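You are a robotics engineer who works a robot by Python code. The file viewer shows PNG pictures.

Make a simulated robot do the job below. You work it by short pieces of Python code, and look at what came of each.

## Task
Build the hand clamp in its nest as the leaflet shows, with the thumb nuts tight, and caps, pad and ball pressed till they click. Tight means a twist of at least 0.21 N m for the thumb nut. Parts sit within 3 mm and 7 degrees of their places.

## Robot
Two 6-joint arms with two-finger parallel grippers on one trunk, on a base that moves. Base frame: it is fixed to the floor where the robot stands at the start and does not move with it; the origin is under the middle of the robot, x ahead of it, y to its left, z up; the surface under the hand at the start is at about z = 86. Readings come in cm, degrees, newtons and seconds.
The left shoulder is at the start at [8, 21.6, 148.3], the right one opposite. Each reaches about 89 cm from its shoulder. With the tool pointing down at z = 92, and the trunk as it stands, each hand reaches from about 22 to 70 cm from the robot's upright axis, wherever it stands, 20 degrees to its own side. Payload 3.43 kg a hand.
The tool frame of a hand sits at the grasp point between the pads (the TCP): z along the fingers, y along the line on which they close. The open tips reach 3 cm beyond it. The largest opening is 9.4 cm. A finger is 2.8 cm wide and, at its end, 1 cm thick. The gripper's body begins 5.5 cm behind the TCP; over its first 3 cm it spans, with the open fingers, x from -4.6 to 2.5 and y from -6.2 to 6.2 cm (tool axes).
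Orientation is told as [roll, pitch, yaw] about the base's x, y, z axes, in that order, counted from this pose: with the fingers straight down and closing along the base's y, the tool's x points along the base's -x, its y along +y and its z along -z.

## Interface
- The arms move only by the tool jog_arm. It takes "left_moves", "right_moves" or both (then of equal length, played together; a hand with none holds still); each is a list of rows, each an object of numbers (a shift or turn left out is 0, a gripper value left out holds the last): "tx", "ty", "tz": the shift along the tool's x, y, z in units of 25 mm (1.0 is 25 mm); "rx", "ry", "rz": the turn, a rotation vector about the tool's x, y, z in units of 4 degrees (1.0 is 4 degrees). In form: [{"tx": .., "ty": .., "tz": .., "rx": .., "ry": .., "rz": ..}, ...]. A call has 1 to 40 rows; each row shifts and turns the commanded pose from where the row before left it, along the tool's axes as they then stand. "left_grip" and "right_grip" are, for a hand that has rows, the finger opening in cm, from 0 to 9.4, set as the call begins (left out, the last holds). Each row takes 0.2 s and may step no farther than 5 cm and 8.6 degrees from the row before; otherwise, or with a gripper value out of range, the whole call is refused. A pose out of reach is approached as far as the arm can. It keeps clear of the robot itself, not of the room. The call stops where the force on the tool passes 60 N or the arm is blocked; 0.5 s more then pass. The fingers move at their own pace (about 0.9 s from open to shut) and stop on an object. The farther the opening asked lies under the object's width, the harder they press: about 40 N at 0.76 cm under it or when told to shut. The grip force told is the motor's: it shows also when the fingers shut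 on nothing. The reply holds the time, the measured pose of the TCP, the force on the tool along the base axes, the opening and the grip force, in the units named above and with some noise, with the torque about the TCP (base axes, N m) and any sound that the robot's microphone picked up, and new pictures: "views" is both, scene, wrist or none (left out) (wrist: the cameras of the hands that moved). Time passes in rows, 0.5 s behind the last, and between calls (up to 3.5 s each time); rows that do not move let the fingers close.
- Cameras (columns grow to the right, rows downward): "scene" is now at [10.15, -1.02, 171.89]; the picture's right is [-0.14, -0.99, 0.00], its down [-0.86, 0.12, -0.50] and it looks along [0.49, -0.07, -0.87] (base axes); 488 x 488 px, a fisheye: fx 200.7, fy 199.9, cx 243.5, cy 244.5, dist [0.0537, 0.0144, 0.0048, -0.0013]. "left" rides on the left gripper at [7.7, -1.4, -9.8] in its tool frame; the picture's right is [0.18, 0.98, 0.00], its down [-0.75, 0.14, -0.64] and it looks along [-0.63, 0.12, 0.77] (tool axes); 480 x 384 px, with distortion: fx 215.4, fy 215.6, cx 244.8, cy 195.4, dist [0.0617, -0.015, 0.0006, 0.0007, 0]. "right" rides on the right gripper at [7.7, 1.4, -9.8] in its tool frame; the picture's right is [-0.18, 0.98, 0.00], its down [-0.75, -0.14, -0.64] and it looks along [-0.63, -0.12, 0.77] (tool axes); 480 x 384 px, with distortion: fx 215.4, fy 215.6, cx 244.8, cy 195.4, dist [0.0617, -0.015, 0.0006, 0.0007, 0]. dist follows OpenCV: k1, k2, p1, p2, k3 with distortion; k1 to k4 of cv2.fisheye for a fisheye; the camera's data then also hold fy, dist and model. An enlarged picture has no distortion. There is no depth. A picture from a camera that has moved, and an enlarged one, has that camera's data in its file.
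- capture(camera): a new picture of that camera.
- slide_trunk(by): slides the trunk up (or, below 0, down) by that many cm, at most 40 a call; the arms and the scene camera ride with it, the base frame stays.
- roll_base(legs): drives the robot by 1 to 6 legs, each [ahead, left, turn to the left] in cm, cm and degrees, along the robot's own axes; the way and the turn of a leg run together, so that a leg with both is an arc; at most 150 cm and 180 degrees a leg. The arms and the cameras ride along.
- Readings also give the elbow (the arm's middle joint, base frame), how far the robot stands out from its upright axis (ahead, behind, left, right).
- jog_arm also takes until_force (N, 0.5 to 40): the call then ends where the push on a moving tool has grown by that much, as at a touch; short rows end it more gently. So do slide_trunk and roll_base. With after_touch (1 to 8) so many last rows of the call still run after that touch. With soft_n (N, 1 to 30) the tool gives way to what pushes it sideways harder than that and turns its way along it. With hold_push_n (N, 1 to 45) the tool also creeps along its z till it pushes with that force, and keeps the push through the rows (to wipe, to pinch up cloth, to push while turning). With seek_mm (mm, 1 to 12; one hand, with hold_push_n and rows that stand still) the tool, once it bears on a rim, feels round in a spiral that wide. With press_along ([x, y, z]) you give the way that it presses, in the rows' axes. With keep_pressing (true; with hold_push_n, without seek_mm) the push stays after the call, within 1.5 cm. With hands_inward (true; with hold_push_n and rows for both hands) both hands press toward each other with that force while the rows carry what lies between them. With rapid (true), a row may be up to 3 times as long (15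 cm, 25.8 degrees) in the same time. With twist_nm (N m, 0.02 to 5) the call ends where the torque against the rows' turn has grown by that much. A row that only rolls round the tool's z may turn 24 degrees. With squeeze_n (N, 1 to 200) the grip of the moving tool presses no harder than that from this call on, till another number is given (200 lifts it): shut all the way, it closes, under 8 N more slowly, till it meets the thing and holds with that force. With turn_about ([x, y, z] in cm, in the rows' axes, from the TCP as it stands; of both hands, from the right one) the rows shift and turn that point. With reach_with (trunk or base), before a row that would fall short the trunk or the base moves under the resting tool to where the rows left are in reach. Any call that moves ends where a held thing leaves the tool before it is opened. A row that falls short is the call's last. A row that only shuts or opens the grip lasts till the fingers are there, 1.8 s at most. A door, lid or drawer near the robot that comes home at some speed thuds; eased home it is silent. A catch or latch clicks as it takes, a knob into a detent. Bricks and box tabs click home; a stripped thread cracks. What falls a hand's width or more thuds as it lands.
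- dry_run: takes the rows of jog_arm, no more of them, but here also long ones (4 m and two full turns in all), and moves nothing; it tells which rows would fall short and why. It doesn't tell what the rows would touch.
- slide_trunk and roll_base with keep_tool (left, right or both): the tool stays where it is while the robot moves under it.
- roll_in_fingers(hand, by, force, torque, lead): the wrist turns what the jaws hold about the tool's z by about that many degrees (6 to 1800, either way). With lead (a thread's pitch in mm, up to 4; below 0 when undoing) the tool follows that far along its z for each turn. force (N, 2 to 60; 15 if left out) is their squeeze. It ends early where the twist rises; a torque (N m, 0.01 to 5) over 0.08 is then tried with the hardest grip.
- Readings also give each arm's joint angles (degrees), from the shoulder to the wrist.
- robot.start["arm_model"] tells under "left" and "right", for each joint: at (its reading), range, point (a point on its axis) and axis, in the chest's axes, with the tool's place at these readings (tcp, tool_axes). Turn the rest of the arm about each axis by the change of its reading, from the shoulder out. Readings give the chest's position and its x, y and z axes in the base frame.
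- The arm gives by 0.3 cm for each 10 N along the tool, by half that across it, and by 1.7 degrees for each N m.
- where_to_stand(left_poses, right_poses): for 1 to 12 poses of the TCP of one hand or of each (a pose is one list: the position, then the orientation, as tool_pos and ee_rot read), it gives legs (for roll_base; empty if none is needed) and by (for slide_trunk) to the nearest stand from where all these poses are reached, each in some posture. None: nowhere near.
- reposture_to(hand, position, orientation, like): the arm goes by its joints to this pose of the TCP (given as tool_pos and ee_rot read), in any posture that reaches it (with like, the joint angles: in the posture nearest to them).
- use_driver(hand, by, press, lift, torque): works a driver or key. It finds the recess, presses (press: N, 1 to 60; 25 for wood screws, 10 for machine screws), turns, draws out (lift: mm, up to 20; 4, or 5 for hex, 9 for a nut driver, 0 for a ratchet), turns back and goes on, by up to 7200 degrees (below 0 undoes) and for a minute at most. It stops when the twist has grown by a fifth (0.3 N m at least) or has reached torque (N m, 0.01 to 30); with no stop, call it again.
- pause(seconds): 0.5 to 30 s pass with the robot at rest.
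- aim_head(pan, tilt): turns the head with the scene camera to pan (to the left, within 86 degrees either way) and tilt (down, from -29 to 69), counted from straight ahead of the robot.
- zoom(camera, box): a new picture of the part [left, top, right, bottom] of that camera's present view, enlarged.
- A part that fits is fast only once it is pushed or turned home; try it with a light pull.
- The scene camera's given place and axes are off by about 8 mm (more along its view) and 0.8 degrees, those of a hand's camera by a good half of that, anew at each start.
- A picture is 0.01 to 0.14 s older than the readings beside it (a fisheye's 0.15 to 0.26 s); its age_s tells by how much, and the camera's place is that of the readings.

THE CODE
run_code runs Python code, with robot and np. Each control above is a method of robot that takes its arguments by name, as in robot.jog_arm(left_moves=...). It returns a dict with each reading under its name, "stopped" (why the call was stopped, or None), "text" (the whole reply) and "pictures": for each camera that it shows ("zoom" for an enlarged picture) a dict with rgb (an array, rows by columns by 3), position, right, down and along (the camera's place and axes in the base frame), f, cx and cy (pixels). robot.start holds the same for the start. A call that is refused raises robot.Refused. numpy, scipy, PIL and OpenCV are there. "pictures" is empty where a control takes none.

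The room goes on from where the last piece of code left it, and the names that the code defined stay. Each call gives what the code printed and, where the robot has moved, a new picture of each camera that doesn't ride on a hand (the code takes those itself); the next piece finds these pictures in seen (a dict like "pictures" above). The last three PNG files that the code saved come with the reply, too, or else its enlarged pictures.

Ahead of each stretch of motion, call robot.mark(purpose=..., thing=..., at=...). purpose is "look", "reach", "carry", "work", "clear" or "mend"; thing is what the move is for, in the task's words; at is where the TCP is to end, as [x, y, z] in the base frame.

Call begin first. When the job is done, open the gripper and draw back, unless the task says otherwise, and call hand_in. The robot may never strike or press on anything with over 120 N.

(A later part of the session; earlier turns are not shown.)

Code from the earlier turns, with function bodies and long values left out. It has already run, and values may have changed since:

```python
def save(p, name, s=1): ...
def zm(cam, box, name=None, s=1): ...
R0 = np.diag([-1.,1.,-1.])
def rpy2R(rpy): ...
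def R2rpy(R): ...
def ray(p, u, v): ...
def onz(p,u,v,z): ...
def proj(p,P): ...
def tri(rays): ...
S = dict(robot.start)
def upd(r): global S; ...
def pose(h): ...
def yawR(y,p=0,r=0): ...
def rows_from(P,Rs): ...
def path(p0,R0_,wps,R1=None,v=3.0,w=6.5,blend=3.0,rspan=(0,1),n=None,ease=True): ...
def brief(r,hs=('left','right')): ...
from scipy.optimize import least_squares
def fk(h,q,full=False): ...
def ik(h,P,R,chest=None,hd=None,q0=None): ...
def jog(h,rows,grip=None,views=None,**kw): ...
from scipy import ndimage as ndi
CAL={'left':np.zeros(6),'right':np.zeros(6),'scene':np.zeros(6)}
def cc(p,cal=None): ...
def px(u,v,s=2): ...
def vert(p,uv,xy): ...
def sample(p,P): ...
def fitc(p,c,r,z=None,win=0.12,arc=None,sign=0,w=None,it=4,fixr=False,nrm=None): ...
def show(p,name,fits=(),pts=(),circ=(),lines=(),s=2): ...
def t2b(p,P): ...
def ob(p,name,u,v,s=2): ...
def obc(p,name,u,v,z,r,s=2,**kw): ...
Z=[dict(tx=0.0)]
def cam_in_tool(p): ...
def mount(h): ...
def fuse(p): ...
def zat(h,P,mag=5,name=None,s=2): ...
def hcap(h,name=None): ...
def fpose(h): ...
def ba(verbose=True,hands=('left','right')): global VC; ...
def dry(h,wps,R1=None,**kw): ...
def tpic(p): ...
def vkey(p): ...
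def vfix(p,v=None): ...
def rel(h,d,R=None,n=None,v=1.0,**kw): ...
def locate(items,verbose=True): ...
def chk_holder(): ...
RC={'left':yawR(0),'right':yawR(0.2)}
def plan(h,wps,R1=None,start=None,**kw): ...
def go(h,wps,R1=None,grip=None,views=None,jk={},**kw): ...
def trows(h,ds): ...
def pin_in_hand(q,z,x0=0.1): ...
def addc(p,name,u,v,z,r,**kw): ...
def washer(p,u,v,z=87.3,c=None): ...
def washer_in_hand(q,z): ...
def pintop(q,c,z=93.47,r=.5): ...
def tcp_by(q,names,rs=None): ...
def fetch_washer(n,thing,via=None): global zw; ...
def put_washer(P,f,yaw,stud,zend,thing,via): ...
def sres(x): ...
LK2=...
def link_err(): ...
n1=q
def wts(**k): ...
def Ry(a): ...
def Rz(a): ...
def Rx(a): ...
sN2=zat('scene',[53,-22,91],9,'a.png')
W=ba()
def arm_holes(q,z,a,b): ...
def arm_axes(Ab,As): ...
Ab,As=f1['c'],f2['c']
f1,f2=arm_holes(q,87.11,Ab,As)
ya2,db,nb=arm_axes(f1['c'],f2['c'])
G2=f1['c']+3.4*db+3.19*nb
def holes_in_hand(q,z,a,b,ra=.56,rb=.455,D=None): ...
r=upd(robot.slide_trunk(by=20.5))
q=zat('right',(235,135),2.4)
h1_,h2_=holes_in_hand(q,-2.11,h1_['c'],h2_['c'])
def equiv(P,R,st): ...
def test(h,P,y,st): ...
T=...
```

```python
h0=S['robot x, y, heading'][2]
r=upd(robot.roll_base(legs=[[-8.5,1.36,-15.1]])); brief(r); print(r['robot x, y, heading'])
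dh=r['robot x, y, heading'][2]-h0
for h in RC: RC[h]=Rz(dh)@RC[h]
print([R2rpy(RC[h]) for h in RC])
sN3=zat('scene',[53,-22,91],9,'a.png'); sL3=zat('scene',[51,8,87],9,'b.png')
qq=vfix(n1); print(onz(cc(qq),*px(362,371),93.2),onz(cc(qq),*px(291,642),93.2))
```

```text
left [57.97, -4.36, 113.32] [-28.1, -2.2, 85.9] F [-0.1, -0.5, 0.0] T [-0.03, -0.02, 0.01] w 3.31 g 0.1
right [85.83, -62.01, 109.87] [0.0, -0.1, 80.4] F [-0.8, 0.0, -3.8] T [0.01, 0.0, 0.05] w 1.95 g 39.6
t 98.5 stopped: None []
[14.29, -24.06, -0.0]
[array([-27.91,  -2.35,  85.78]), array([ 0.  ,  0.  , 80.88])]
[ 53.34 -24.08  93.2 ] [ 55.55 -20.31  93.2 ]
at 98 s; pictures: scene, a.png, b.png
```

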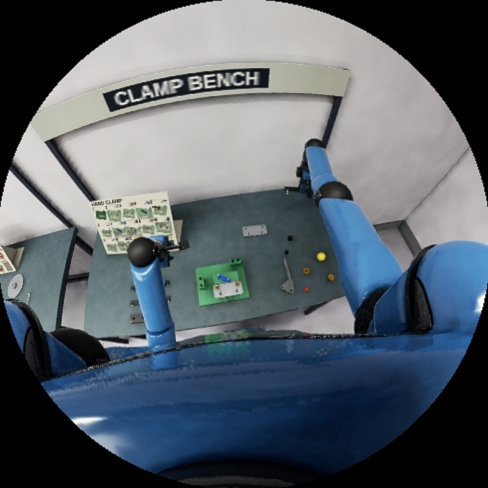

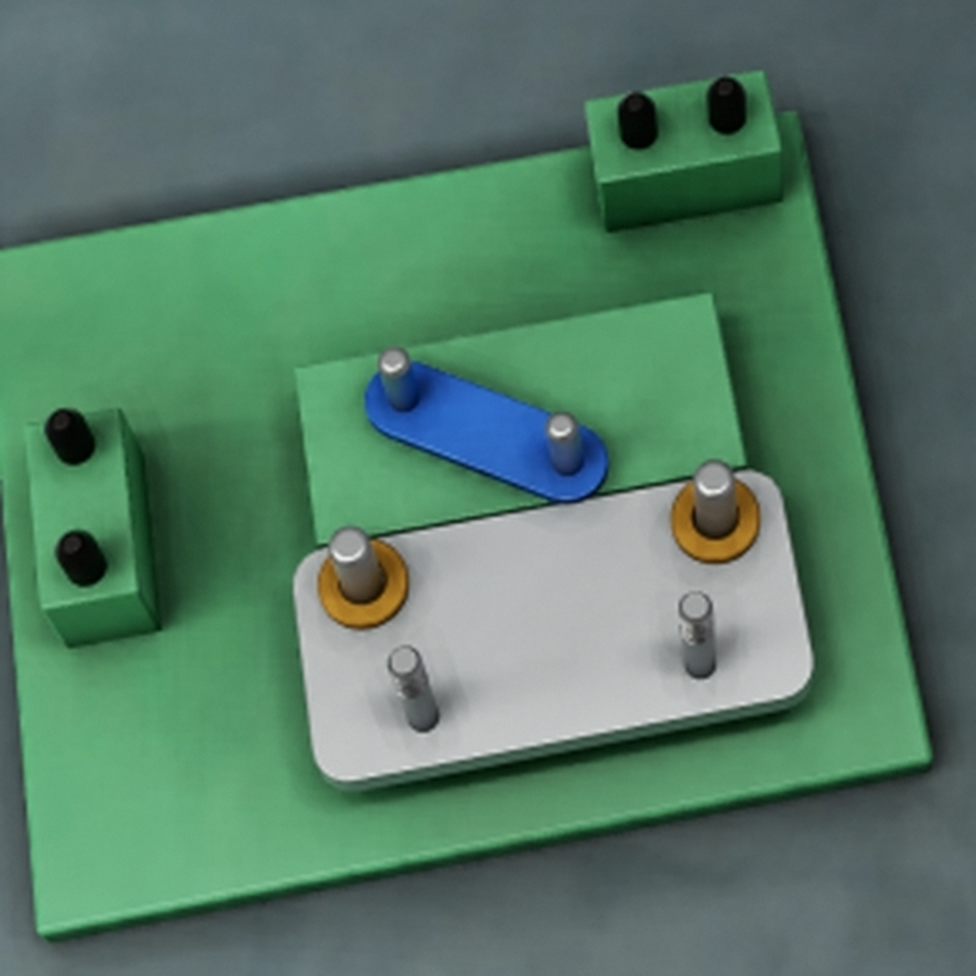

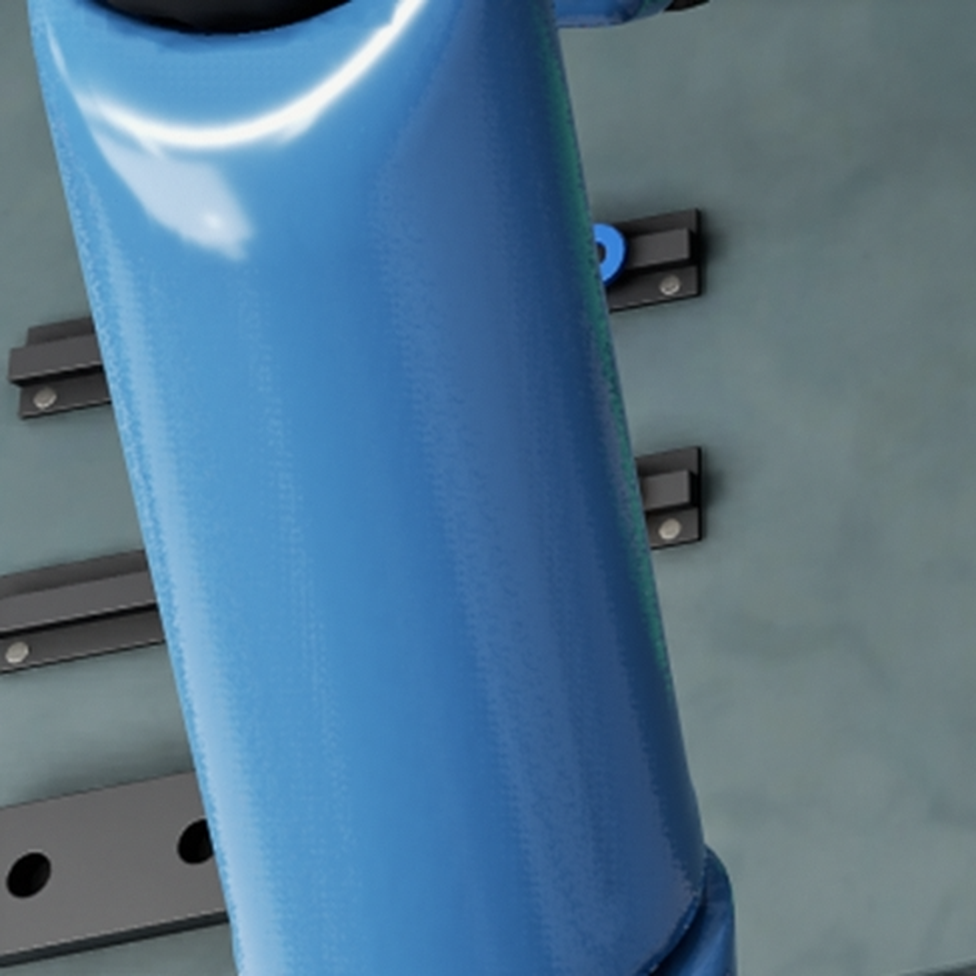

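```python
def scene_local(p,L):
    def res(x):
        o=[]
        for n,uv in L.items():
            a,d=ray(cc(p,CAL['scene']+x),*px(*uv)); o+=list(np.cross(W[n]-a,d)/0.03)
        return np.r_[o,x/np.array([.3,.3,.5,.2,.2,.2])]
    s=least_squares(res,np.zeros(6)); print('res',(np.linalg.norm(s.fun[:-6].reshape(-1,3),axis=1)*.03).round(2)); return cc(p,CAL['scene']+s.x)
q=scene_local(sN3,dict(sL=(404,661),sR=(695,606),pa1=(73,541),pa2=(62,417),pb1=(636,100),pb2=(726,85)))
print([onz(q,*px(*uv),z) for uv,z in (((393,360),93.2),((561,425),93.2),((349,543),93.42),((714,477),93.42))])
q=scene_local(sN2,dict(sL=(426,634),sR=(705,582),pa1=(92,529),pa2=(76,414),pb1=(620,121),pb2=(708,106)))
print([onz(q,*px(*uv),z) for uv,z in (((397,359),93.2),((563,420),93.2),((361,527),93.42),((713,466),93.42))])
# left camera just after letting go
its=[]
f=fitc(n1,onz(cc(n1),*px(462,8),93.42),.35,win=.08,arc=(-10,130)); print('right pivot',f['c'],f['r'])
f=fitc(n1,W['sR'],.3,win=.2,fixr=True,arc=(0,100)); print(f['c'])
print(n1['tp'])
```

```text
res [0.03 0.04 0.01 0.04 0.03 0.01]
[array([ 55.45, -20.09,  93.2 ]), array([ 53.23, -23.92,  93.2 ]), array([ 50.98, -18.69,  93.42]), array([ 51.35, -27.37,  93.42])]
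res [0.06 0.02 0.02 0.04 0.03 0.01]
[array([ 55.47, -20.08,  93.2 ]), array([ 53.24, -23.93,  93.2 ]), array([ 51.03, -18.66,  93.42]), array([ 51.4 , -27.37,  93.42])]
right pivot [ 51.32 -27.42  93.42] 0.4169843190226564
[ 48.05 -26.56  94.87]
[ 54.51 -22.09  93.15]
at 98 s; pictures: none, as the robot has not moved
```

```python
hb,hs=h1_['c'],h2_['c']
PL=np.array([50.95,-18.70,93.42]); yA=92.3
TA=PL-Rz(yA)@hb; TA[2]=99.3; print(TA)
lk=(LK2[0]+LK2[1])/2; lka=np.degrees(np.arctan2(*(LK2[1]-LK2[0])[1::-1])); print(lk,lka)
n=22
rl=plan('left',[[57.5,6,103],[lk[0],lk[1],94.0]],yawR(lka),n=n-6,blend=5)+Z*6; 
rr=plan('right',[[62,-24,102],TA],yawR(yA),n=n,blend=8)
d=robot.dry_run(left_moves=rl,right_moves=rr)['text']; print(d); assert 'every row' in d
robot.mark(purpose='carry',thing='clamp arm',at=[TA[0],TA[1],93.9])
r=upd(robot.jog_arm(left_moves=rl,right_moves=rr)); brief(r); RC['left']=yawR(lka); RC['right']=yawR(yA)
t1=hcap('right','a.png'); t2=zat('right',(275,80),2.2,'b.png'); t3=zat('left',(245,140),3.5,'c.png')
```

```text
[ 54.01 -15.28  99.3 ]
[56.77  8.49 87.35] 92.5672039684482
every row is in reach
left [56.85, 8.35, 94.01] [-0.2, -0.1, 92.7] F [0.0, 0.0, 1.0] T [0.04, -0.05, -0.02] w 3.31 g 0.1
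right [54.38, -15.11, 99.21] [0.4, 0.1, 91.8] F [0.2, 0.3, -4.3] T [-0.03, -0.03, 0.01] w 1.95 g 39.7
t 104.0 stopped: None ["left joints allow a turn about the tool's z of: [240.0, -90.0]", "right joints allow a turn about the tool's z of: [220.0, -120.0]"]
at 104 s; pictures: scene, a.png, b.png, c.png
```

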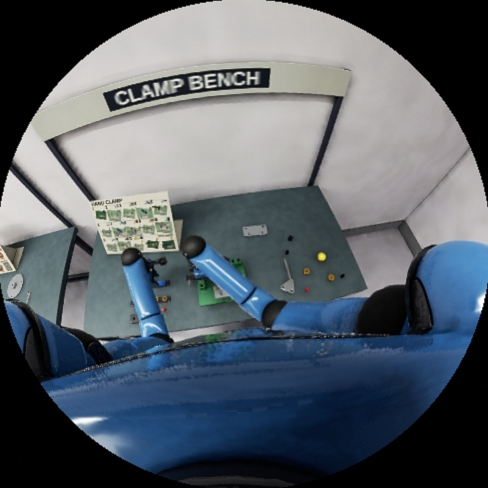

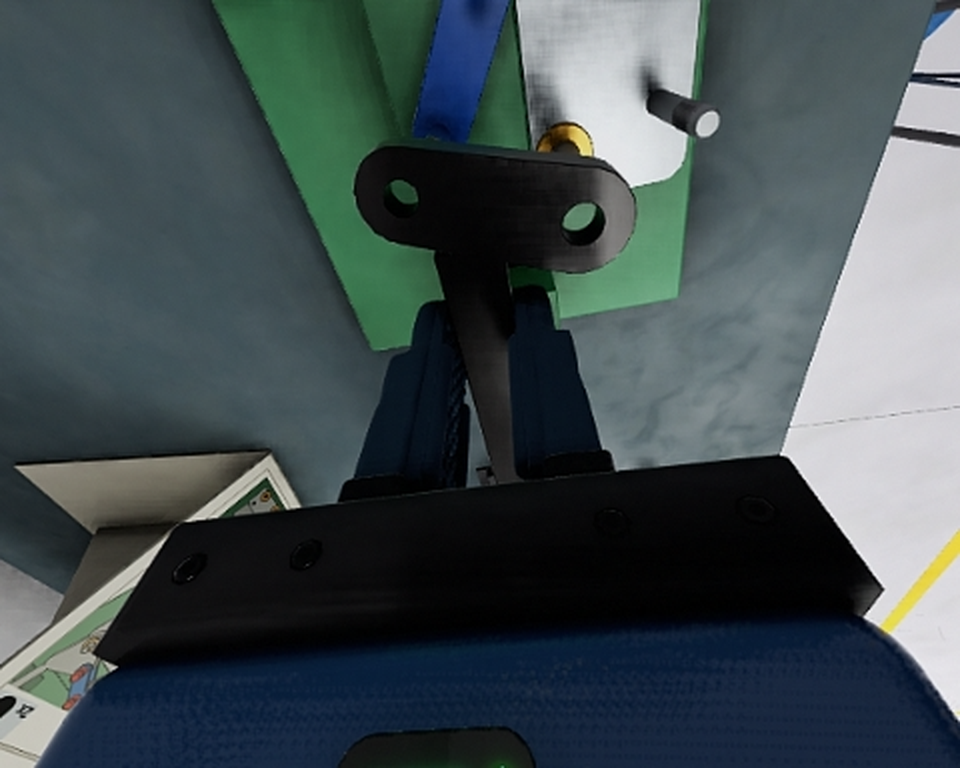

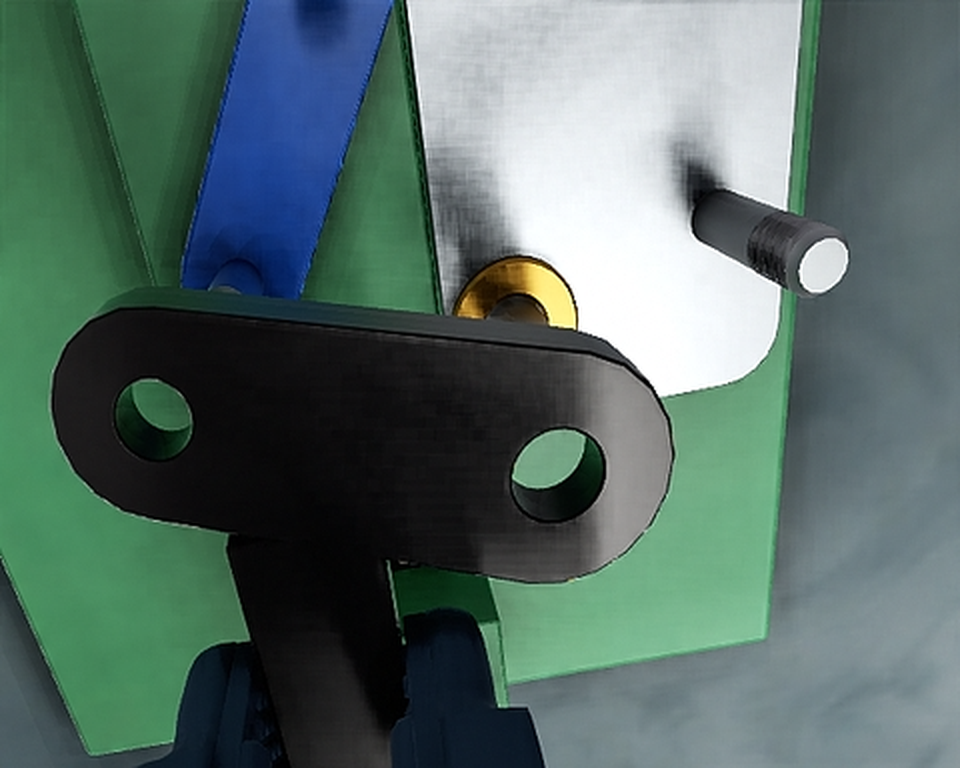

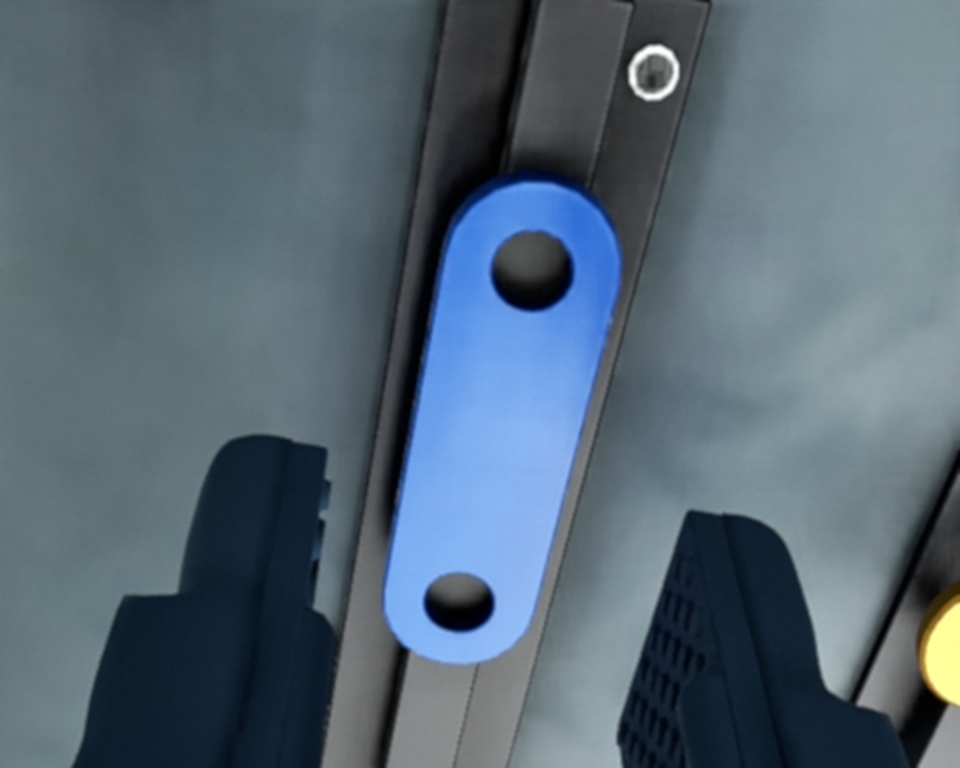

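```python
def arm_state(name='a.png'):
    q=zat('right',(285,100),2.2); f=fitc(q,W['sL'],.3,win=.2,fixr=True,it=2); f=fitc(q,f['c'],.3,win=.04,fixr=True)
    v=locate([(q,f['uv'],W['sL'])]); qq=vfix(q,v); T=lambda x:qq['tp']+qq['tR']@R0@x
    Hb_,Hs_=T(hb),T(hs); print('tcp',qq['tp'],R2rpy(qq['tR']),'holes',Hb_,Hs_,'stud rms',round(f['rms'],3))
    show(qq,name,circ=[(W['sL'],.3),(PL,.35),(PA,.25),(np.r_[W['hL'][:2],90.6],1.1),(np.r_[PA[:2],90.6],1.0),(np.r_[PA[:2],90.6],.4)]); return qq,Hb_,Hs_
PA=np.array([55.55,-20.10,93.1])
qq,Hb_,Hs_=arm_state()
fw=fitc(qq,np.r_[W['hL'][:2],90.6],1.08,arc=(200,330),win=.1,fixr=True); print('washer',fw['c'])
q=cc(qq); e=[onz(q,*px(*uv),90.6) for uv in ((246,3),(184,265),(393,3),(303,290))]; print(e)
```

```text
view corr [-0.12  0.01  0.05 -0.01 -0.02 -0.01] res 0.006532645589529373
tcp [ 54.4  -15.06  99.09] [ 0.35  0.08 91.8 ] holes [ 51.29 -18.45  97.  ] [ 55.96 -19.8   96.98] stud rms 0.002
washer [ 50.96 -18.71  90.6 ]
[array([ 54.05, -22.87,  90.6 ]), array([ 55.71, -19.69,  90.6 ]), array([ 51.93, -22.56,  90.6 ]), array([ 53.8 , -19.02,  90.6 ])]
at 104 s; pictures: a.png
```

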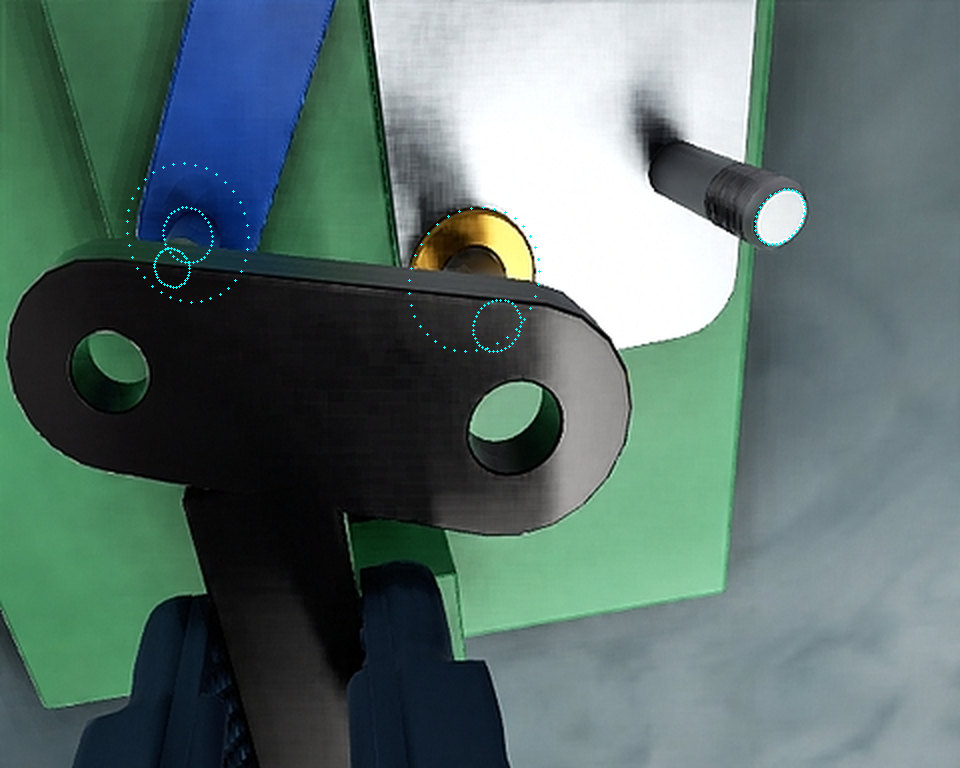

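```python
f=fitc(t2,W['sL'],.3,win=.2,fixr=True,it=2); f=fitc(t2,f['c'],.3,win=.04,fixr=True); vv=locate([(t2,f['uv'],W['sL'])])
t4=vfix(zat('right',(228,45),4.2),vv); save(t4,'a.png',2)
def edge_pts(p,a,b,n=12,win=.25,w=None):
    q=cc(p); a=np.array(a,float); b=np.array(b,float); d=(b-a)/np.linalg.norm(b-a); nn=np.array([-d[1],d[0],0]); ss=np.arange(-win,win,.004); out=[]
    for t in np.linspace(0,1,n):
        P=a+(b-a)*t+ss[:,None]*nn; I=sample(q,P); G=ndi.gaussian_filter1d(I,3,axis=0,order=1,mode='nearest'); g=np.linalg.norm(G,axis=1) if w is None else np.abs(G@np.array(w,float)); out.append(P[g.argmax()])
    return np.array(out)
u=np.array([np.cos(np.radians(60)),np.sin(np.radians(60)),0]); nn=np.array([-u[1],u[0],0]); A0=np.array([55.5,-20.08,90.6])
for s_ in (-1,1):
    E=edge_pts(t4,A0+s_*nn-2.8*u,A0+s_*nn-.5*u,w=(0,-1,1)); print(s_,((E-A0)@nn).round(2))
f=fitc(t4,A0,.4,win=.15,arc=(200,340),fixr=True); print(f['c'],f['rms']); show(t4,'a.png',[f]);
```

```text
view corr [-0.12  0.01  0.05 -0.01 -0.02 -0.01] res 0.006582708644054414
-1 [-0.89 -0.89 -0.89 -0.89 -0.89 -0.89 -0.89 -0.89 -0.89 -0.89 -0.89 -0.89]
1 [1.06 1.06 1.06 1.06 1.05 1.06 1.06 1.06 1.06 1.06 1.06 1.06]
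[ 55.46 -20.01  90.6 ] 0.002740453558988054
at 104 s; pictures: a.png
```

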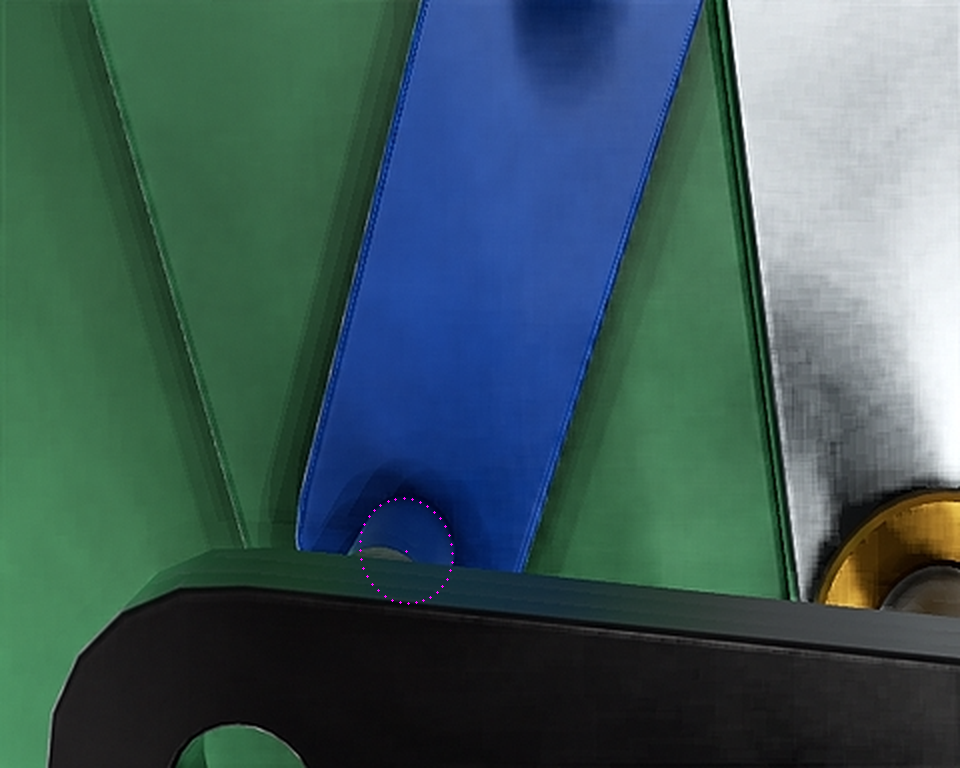

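```python
PA=np.array([55.45,-20.02,93.1]); aim=np.array([50.91,-18.69])
p=qq['tp']; d=aim-Hb_[:2]
r=go('right',[[p[0]+d[0],p[1]+d[1],p[2]-1.0],[p[0]+d[0],p[1]+d[1],p[2]-2.0]],start=p,n=4,blend=.5)
qq,Hb_,Hs_=arm_state(); print(aim-Hb_[:2])
```

```text
right [54.08, -15.43, 97.4] [0.4, 0.2, 91.8] F [0.0, -0.1, -3.6] T [-0.02, -0.01, 0.0] w 1.95 g 40.3
t 105.3 stopped: None ["right joints allow a turn about the tool's z of: [220.0, -120.0]"]
view corr [-0.13  0.04  0.07 -0.01 -0.02 -0.  ] res 0.006764810330593285
tcp [ 54.1  -15.33  97.31] [ 0.31  0.09 91.79] holes [ 51.   -18.73  95.23] [ 55.67 -20.08  95.2 ] stud rms 0.002
[-0.09  0.04]
at 105 s; pictures: scene, a.png
```

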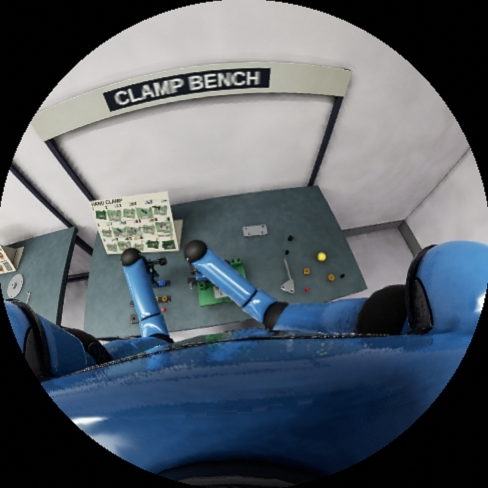

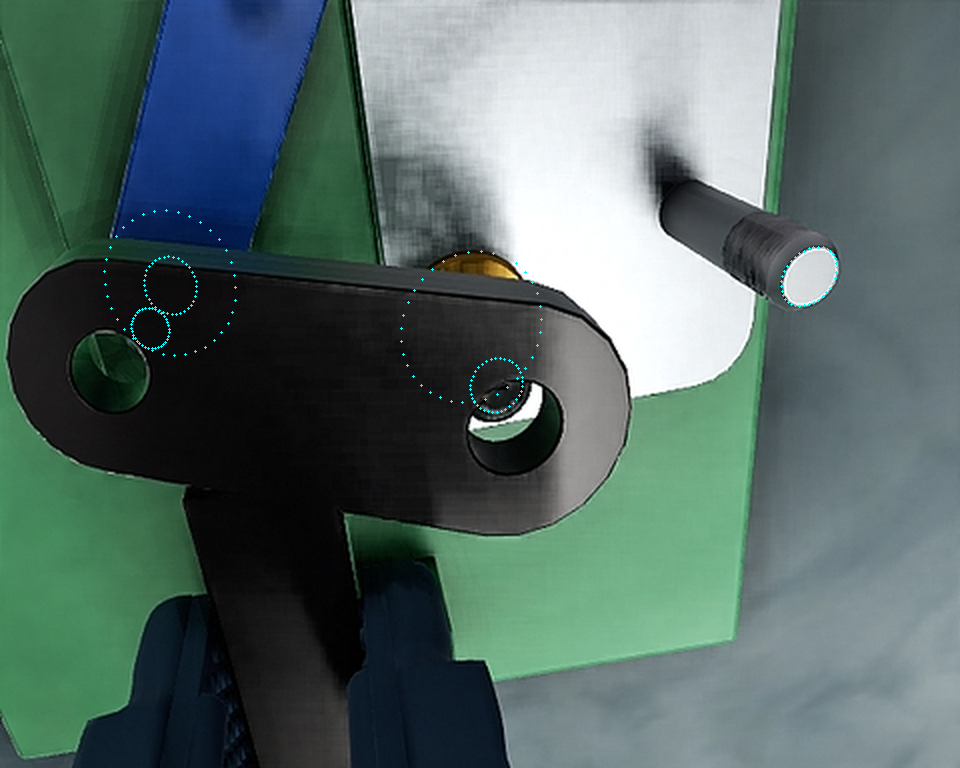

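```python
r=jog('right',trows('right',[[-.09,.04,-.3]]+[[0,0,-.2]]*6+[[0,0,-.3]]*9),until_force=6)
qq,Hb_,Hs_=arm_state()
```

```text
right [54.05, -15.36, 93.86] [0.1, -0.1, 91.8] F [2.7, 2.8, -2.4] T [0.02, -0.02, 0.01] w 1.95 g 40.2
t 109.0 stopped: stopped in row 16 (right hand): the force on the tool changed by as much as was asked; the commanded pose now lies on the row's line, as far along as the tool got ["right joints allow a turn about the tool's z of: [220.0, -120.0]", "stopped in row 16 (right hand): the force on the tool changed by as much as was asked; the commanded pose now lies on the row's line, as far along as the tool got"]
view corr [-0.08 -0.09  0.01  0.01 -0.01 -0.01] res 0.005804706348690125
tcp [ 53.94 -15.29  93.74] [ 0.14 -0.04 91.85] holes [ 50.84 -18.69  91.63] [ 55.52 -20.04  91.62] stud rms 0.006
at 109 s; pictures: scene, a.png
```

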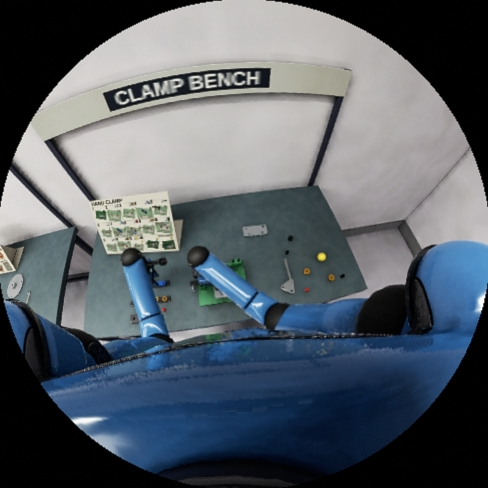

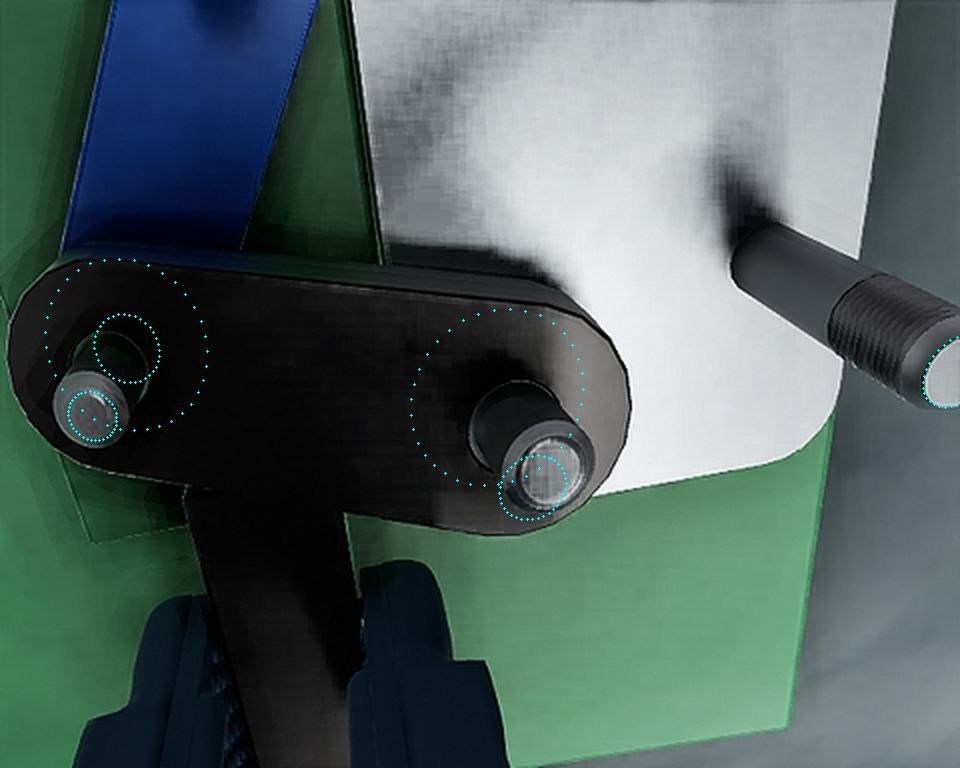

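```python
robot.mark(purpose='clear',thing='clamp arm',at=[54,-15.3,99.5])
r=jog('right',Z,grip=3.0)
def handle_axes(Hb,Hs):
    a=np.degrees(np.arctan2(*(Hs-Hb)[1::-1]))-56.05; return a,Rz(a)@[1.,0,0],Rz(a+90)@[1.,0,0]
yh,du,dv=handle_axes(W['Hb'],W['Hs']); G=W['Hb']+7.4*du-1.0*dv; G[2]=89.1; print(yh,G)
robot.mark(purpose='reach',thing='handle',at=list(G))
p,_=fpose('right')
r=go('right',[[p[0],p[1],100.3],[G[0]+1,-40,99.5],[G[0],G[1],93]],yawR(yh),v=4,w=8.4,blend=3,rspan=(.1,.95))
u1=zat('right',(250,100),2.2,'a.png'); sN4=zat('scene',[53,-19,91],9,'b.png')
```

```text
right [53.78, -15.43, 93.89] [0.1, -0.2, 91.8] F [0.4, -0.8, -0.5] T [0.03, 0.01, -0.01] w 2.94 g 0.0
t 109.9 stopped: None ["right joints allow a turn about the tool's z of: [220.0, -120.0]"]
1.262510973941616 [ 53.04 -51.29  89.1 ]
right [52.98, -51.24, 93.07] [-0.1, 0.1, 1.0] F [-0.5, -0.3, 0.4] T [0.01, 0.03, 0.03] w 2.94 g 0.0
t 113.9 stopped: None ["right joints allow a turn about the tool's z of: [180.0, -160.0]"]
at 114 s; pictures: scene, a.png, b.png
```

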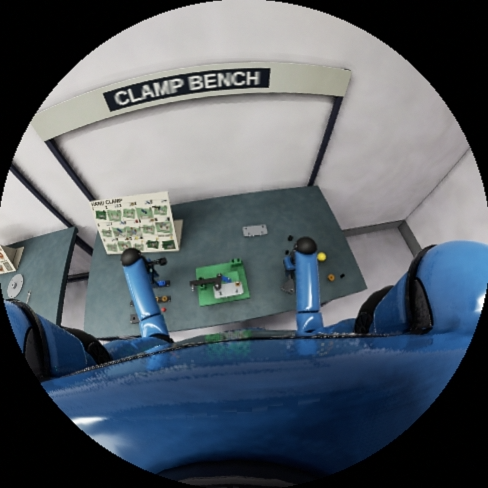

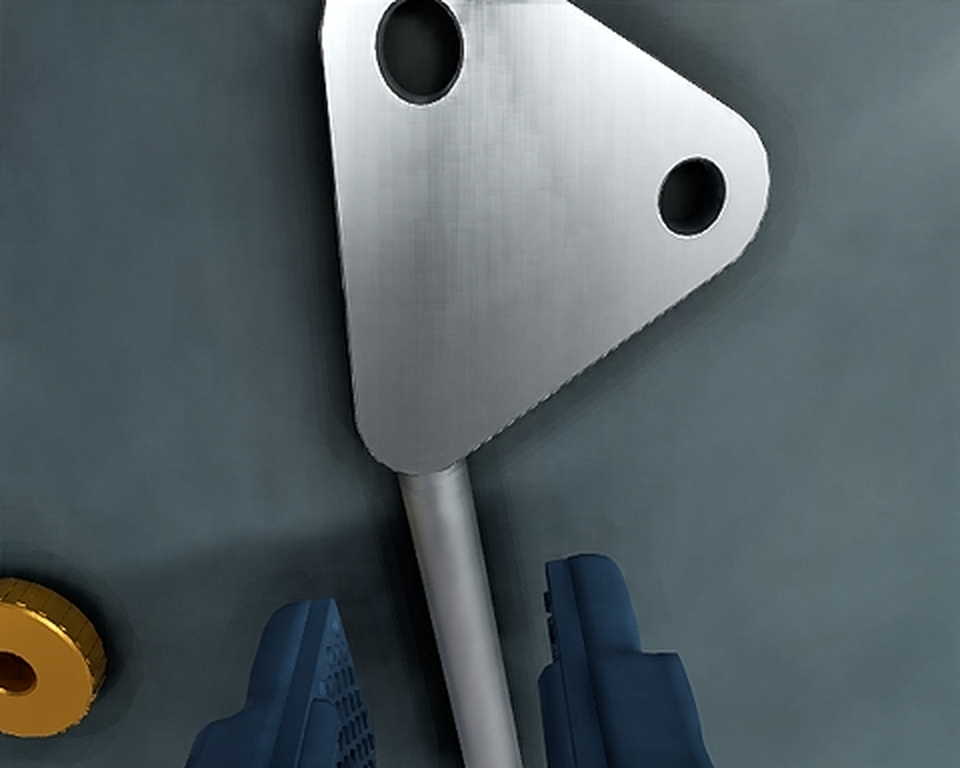

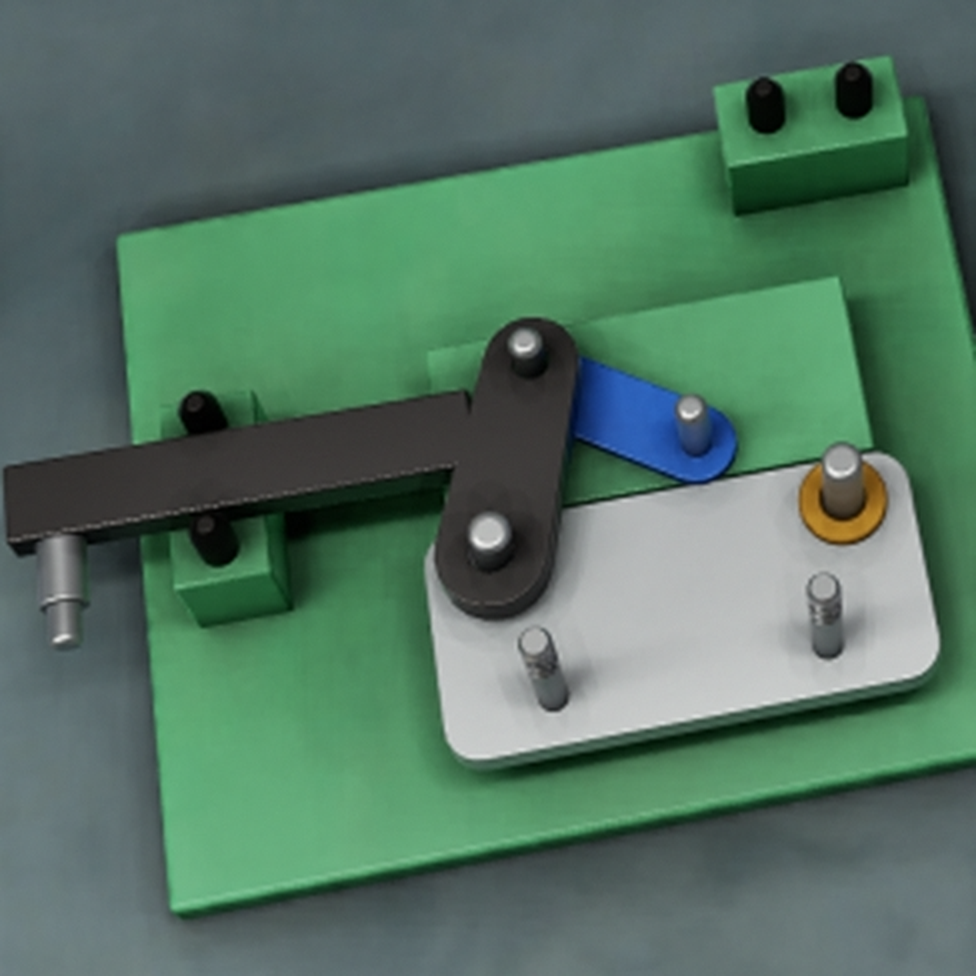

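```python
q=scene_local(sN4,dict(sL=(535,642),sR=(824,586),pa1=(205,524),pa2=(195,399),pb1=(763,85),pb2=(853,71)))
print([onz(q,*px(*uv),z) for uv,z in (((525,343),93.15),((690,406),93.15),((487,530),93.42),((843,460),93.42))])
f1=fitc(u1,W['Hb'],.555,win=.2,arc=(-100,100),it=2); f1=fitc(u1,f1['c'],.555,win=.05,arc=(-100,100),fixr=True); f2=fitc(u1,W['Hs'],.455,win=.2); print(f1['c'],f2['c'],f2['r'],np.linalg.norm(f1['c']-f2['c']))
yh,du,dv=handle_axes(f1['c'],f2['c']); G=f1['c']+7.4*du-1.0*dv; G[2]=89.0
e=[onz(cc(u1),*px(*uv),86.55) for uv in ((402,490),(470,480),(463,760),(520,760))]; print(yh,G,[round(float((x-G)@dv),2) for x in e],u1['tp'])
r=go('right',[[G[0],G[1],90.6]],start=u1['tp'],v=1.3)
q=zat('right',(250,100),2.2); f2b=fitc(q,f2['c'],.455,win=.2); print(f2b['c'],f2b['rms'],q['tp']); assert np.linalg.norm(f2b['c']-f2['c'])<.3 and f2b['rms']<.01
d=G+(f2b['c']-f2['c'])-q['tp']; print(d)
r=jog('right',trows('right',[[d[0]/2,d[1]/2,d[2]/4]]*2+[[0,0,d[2]/4]]*2),until_force=4)
q=zat('right',(250,110),2.0,'a.png'); print(q['tp'])
```

```text
res [0.04 0.01 0.03 0.06 0.04 0.02]
[array([ 55.47, -20.13,  93.15]), array([ 53.29, -23.93,  93.15]), array([ 50.83, -18.85,  93.42]), array([ 51.32, -27.4 ,  93.42])]
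[ 45.61 -50.43  87.13] [ 47.79 -47.    87.15] 0.46430131185008316 4.066566757778622
1.4552436093936834 [ 53.03 -51.24  89.  ] [-0.6, 0.59, -0.64, 0.54] [ 52.92 -51.17  93.05]
right [53.06, -51.22, 90.62] [-0.1, 0.1, 1.0] F [0.4, -0.2, 0.1] T [0.0, -0.01, -0.02] w 2.94 g 0.1
t 115.5 stopped: None ["right joints allow a turn about the tool's z of: [180.0, -160.0]"]
[ 47.69 -46.99  87.15] 0.0021198150298364082 [ 53.01 -51.19  90.58]
[-0.08 -0.05 -1.58]
right [53.05, -51.29, 89.08] [-0.1, 0.1, 1.0] F [-0.1, -0.2, 1.8] T [0.06, -0.02, -0.02] w 2.94 g 0.1
t 117.1 stopped: stopped in row 4 (right hand): the force on the tool changed by as much as was asked; the commanded pose now lies on the row's line, as far along as the tool got ["right joints allow a turn about the tool's z of: [180.0, -160.0]", "stopped in row 4 (right hand): the force on the tool changed by as much as was asked; the commanded pose now lies on the row's line, as far along as the tool got"]
[ 52.93 -51.29  88.99]
at 117 s; pictures: scene, a.png
```

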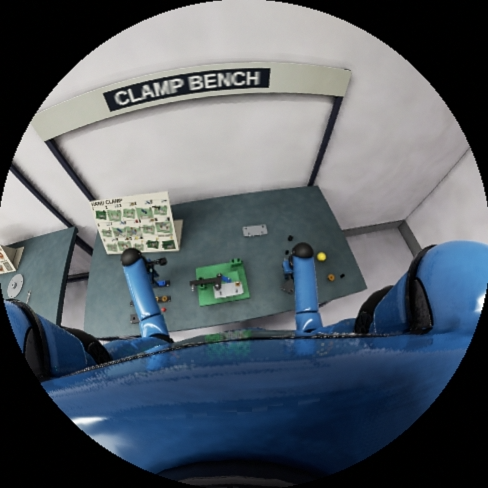

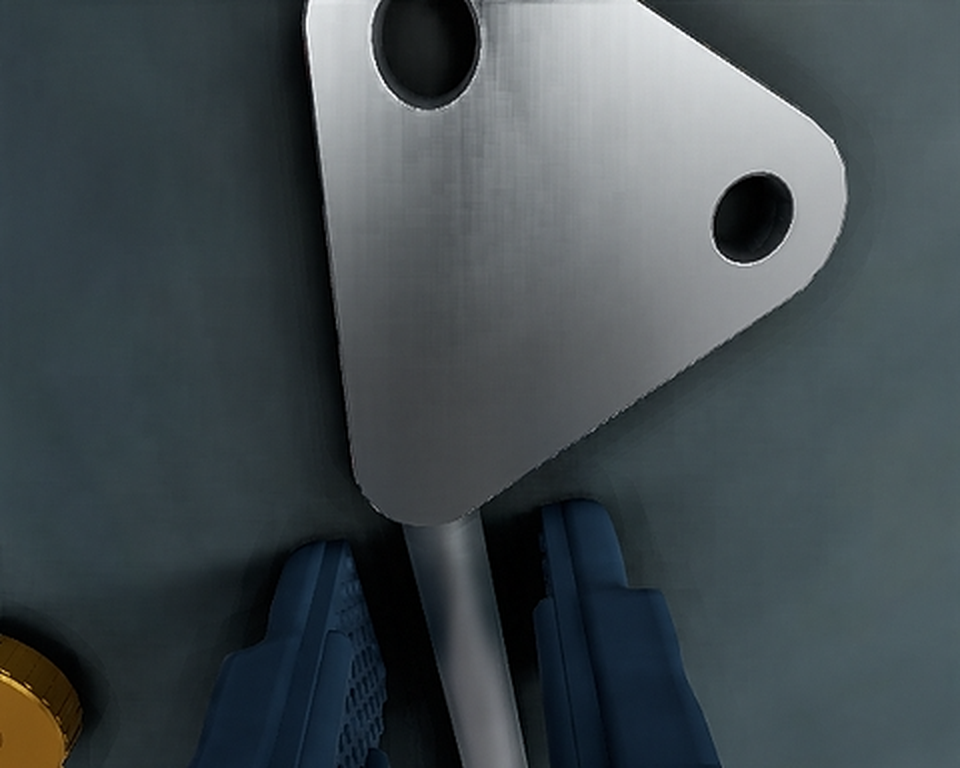

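```python
r=jog('right',trows('right',[[0,0,.1]])+Z,grip=0.0)
if S['right_gripper_force']<30: r=jog('right',Z*3)
def handle_in_hand(name=None):
    global gb,gs
    q=zat('right',(265,100),2.0); t=tpic(q)
    f1=fitc(t,gb,.555,win=.2,arc=(-100,100),it=2); f1=fitc(t,f1['c'],.555,win=.05,arc=(-110,110)); f2=fitc(t,gs,.46,win=.2,it=2); f2=fitc(t,f2['c'],.46,win=.05)
    print('in hand',f1['c'],f2['c'],round(f1['r'],3),round(f2['r'],3),round(np.linalg.norm(f1['c']-f2['c']),3))
    if name: show(t,name,[f1,f2])
    return f1['c'],f2['c'],q
zz=87.17-fpose('right')[0][2]; gb=np.array([-7.35,1.0,zz]); gs=np.array([-5.1,4.4,zz])
gb,gs,q=handle_in_hand('a.png')
PR=np.array([51.33,-27.38,93.42]); PB=np.array([53.29,-23.93,93.15])
yH=2.7; TH=PR-Rz(yH)@gb; TH[2]=99.0; print(TH,'small hole would be at',TH+Rz(yH)@gs)
robot.mark(purpose='carry',thing='handle',at=[TH[0],TH[1],93.7])
p,_=fpose('right')
r=go('right',[[p[0],p[1],94],[TH[0]+1.0,-36,99.6],[TH[0]+.5,TH[1],99.3]],yawR(yH),v=3.0,blend=3)
gb2,gs2,u2=handle_in_hand('b.png'); hcap('right','c.png');
```

```text
right [52.88, -51.38, 89.04] [-0.1, 0.1, 1.0] F [-0.9, 0.0, 1.5] T [0.12, 0.0, 0.04] w 1.12 g 39.8
t 117.9 stopped: None ["right joints allow a turn about the tool's z of: [180.0, -160.0]"]
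in hand [-7.3   1.   -1.87] [-5.02  4.38 -1.87] 0.566 0.462 4.075
[ 58.67 -28.04  99.  ] small hole would be at [ 53.45 -23.9   97.13]
right [59.76, -28.21, 99.29] [-0.1, 0.0, 1.8] F [0.3, -0.1, -3.7] T [-0.05, -0.12, 0.0] w 1.12 g 40.0
t 121.0 stopped: None ["right joints allow a turn about the tool's z of: [150.0, -190.0]"]
in hand [-7.3   1.   -1.87] [-5.02  4.38 -1.87] 0.566 0.465 4.07
at 121 s; pictures: scene, a.png, b.png, c.png
```

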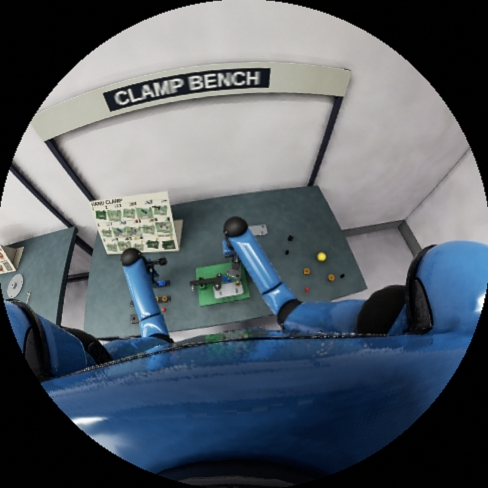

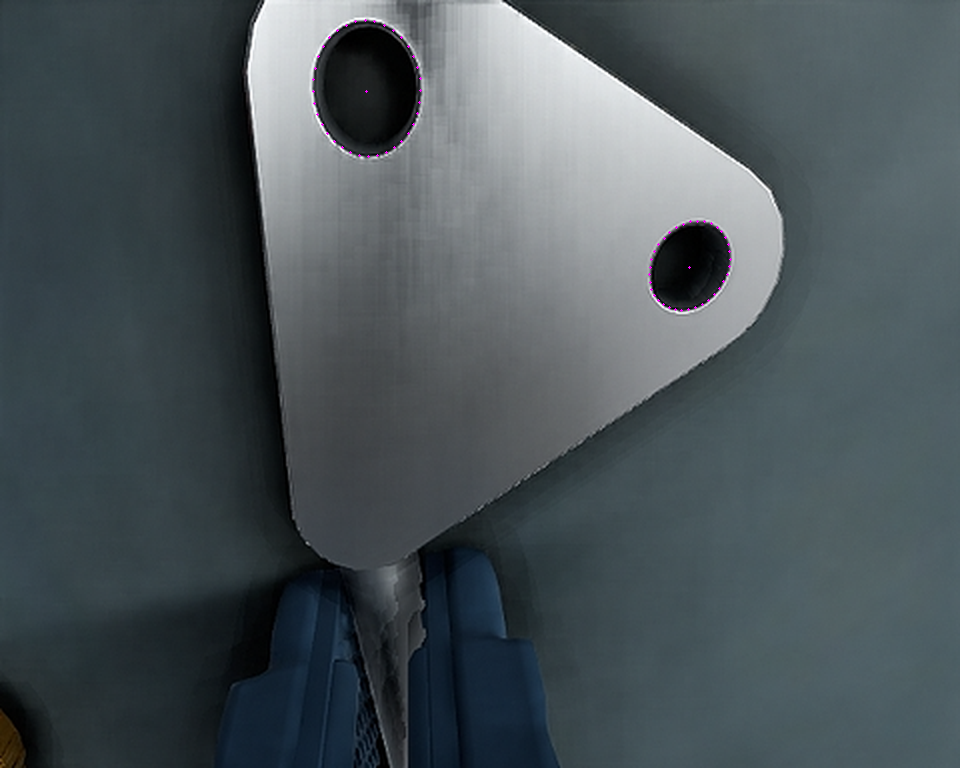

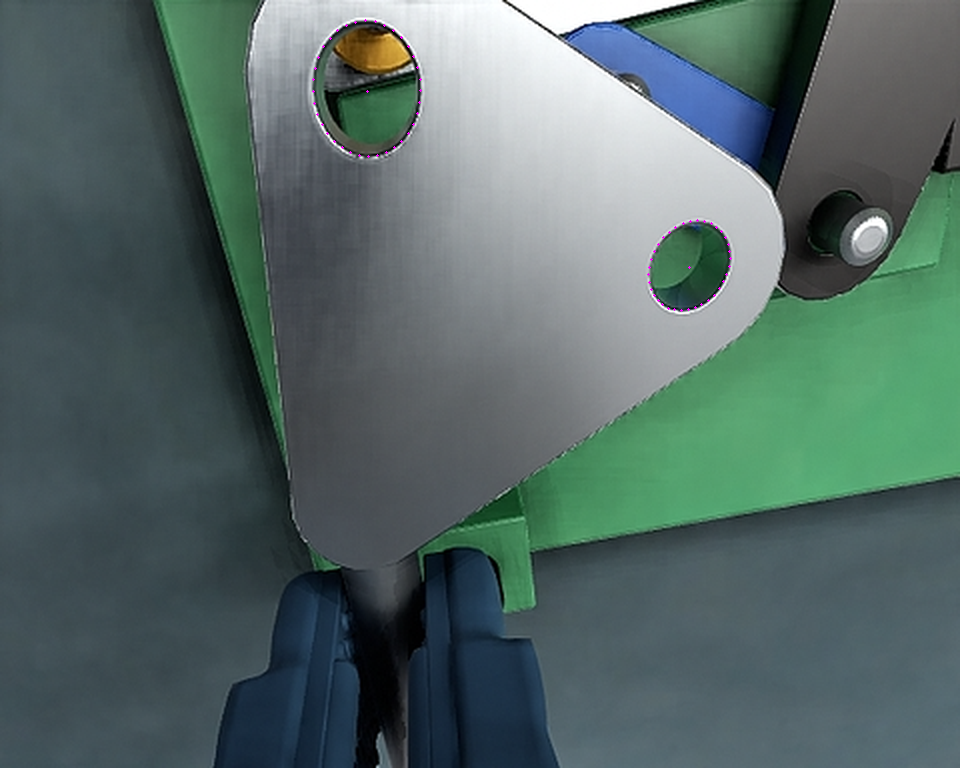

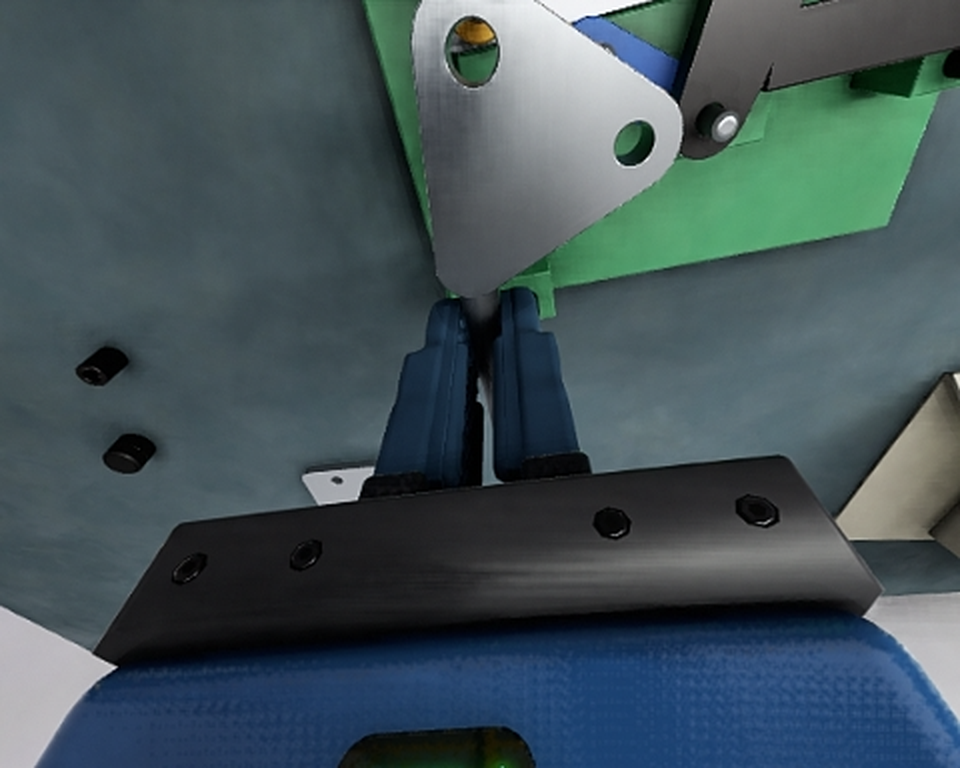

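```python
u3=zat('right',(275,38),4.0); u4=zat('right',(350,55),4.0)
fw=fitc(u3,[51.35,-27.4,90.6],1.09,arc=(-35,35),win=.25,fixr=True,w=(1,.3,-1.3),sign=-1); print('washer',fw['c'],fw['rms'])
fl=fitc(u3,[53.3,-23.95,90.6],.97,arc=(160,245),win=.25,fixr=True); print('link end',fl['c'],fl['rms'])
print('A top',onz(cc(u2),*px(868,238),93.15),u2['tp'],R2rpy(u2['tR']))
uu=np.array([np.cos(np.radians(60)),np.sin(np.radians(60)),0]); nn=np.array([-uu[1],uu[0],0]); B0=np.array([53.3,-23.95,90.6])
E=edge_pts(u4,B0+nn+.2*uu,B0+nn+2.2*uu,w=(0,-1,1)); print(((E-B0)@nn).round(2))
show(u3,'a.png',[fw,fl]); save(u4,'b.png',2)
```

```text
washer [ 51.32 -27.32  90.6 ] 0.0007939052641326994
link end [ 53.22 -24.11  90.6 ] 0.02124118535477504
A top [ 55.46 -20.14  93.15] [ 59.67 -28.19  99.3 ] [-0.12  0.02  1.85]
[1.04 1.04 1.04 1.04 1.03 1.03 1.03 1.03 1.03 1.03 1.03 1.02]
at 121 s; pictures: a.png, b.png
```

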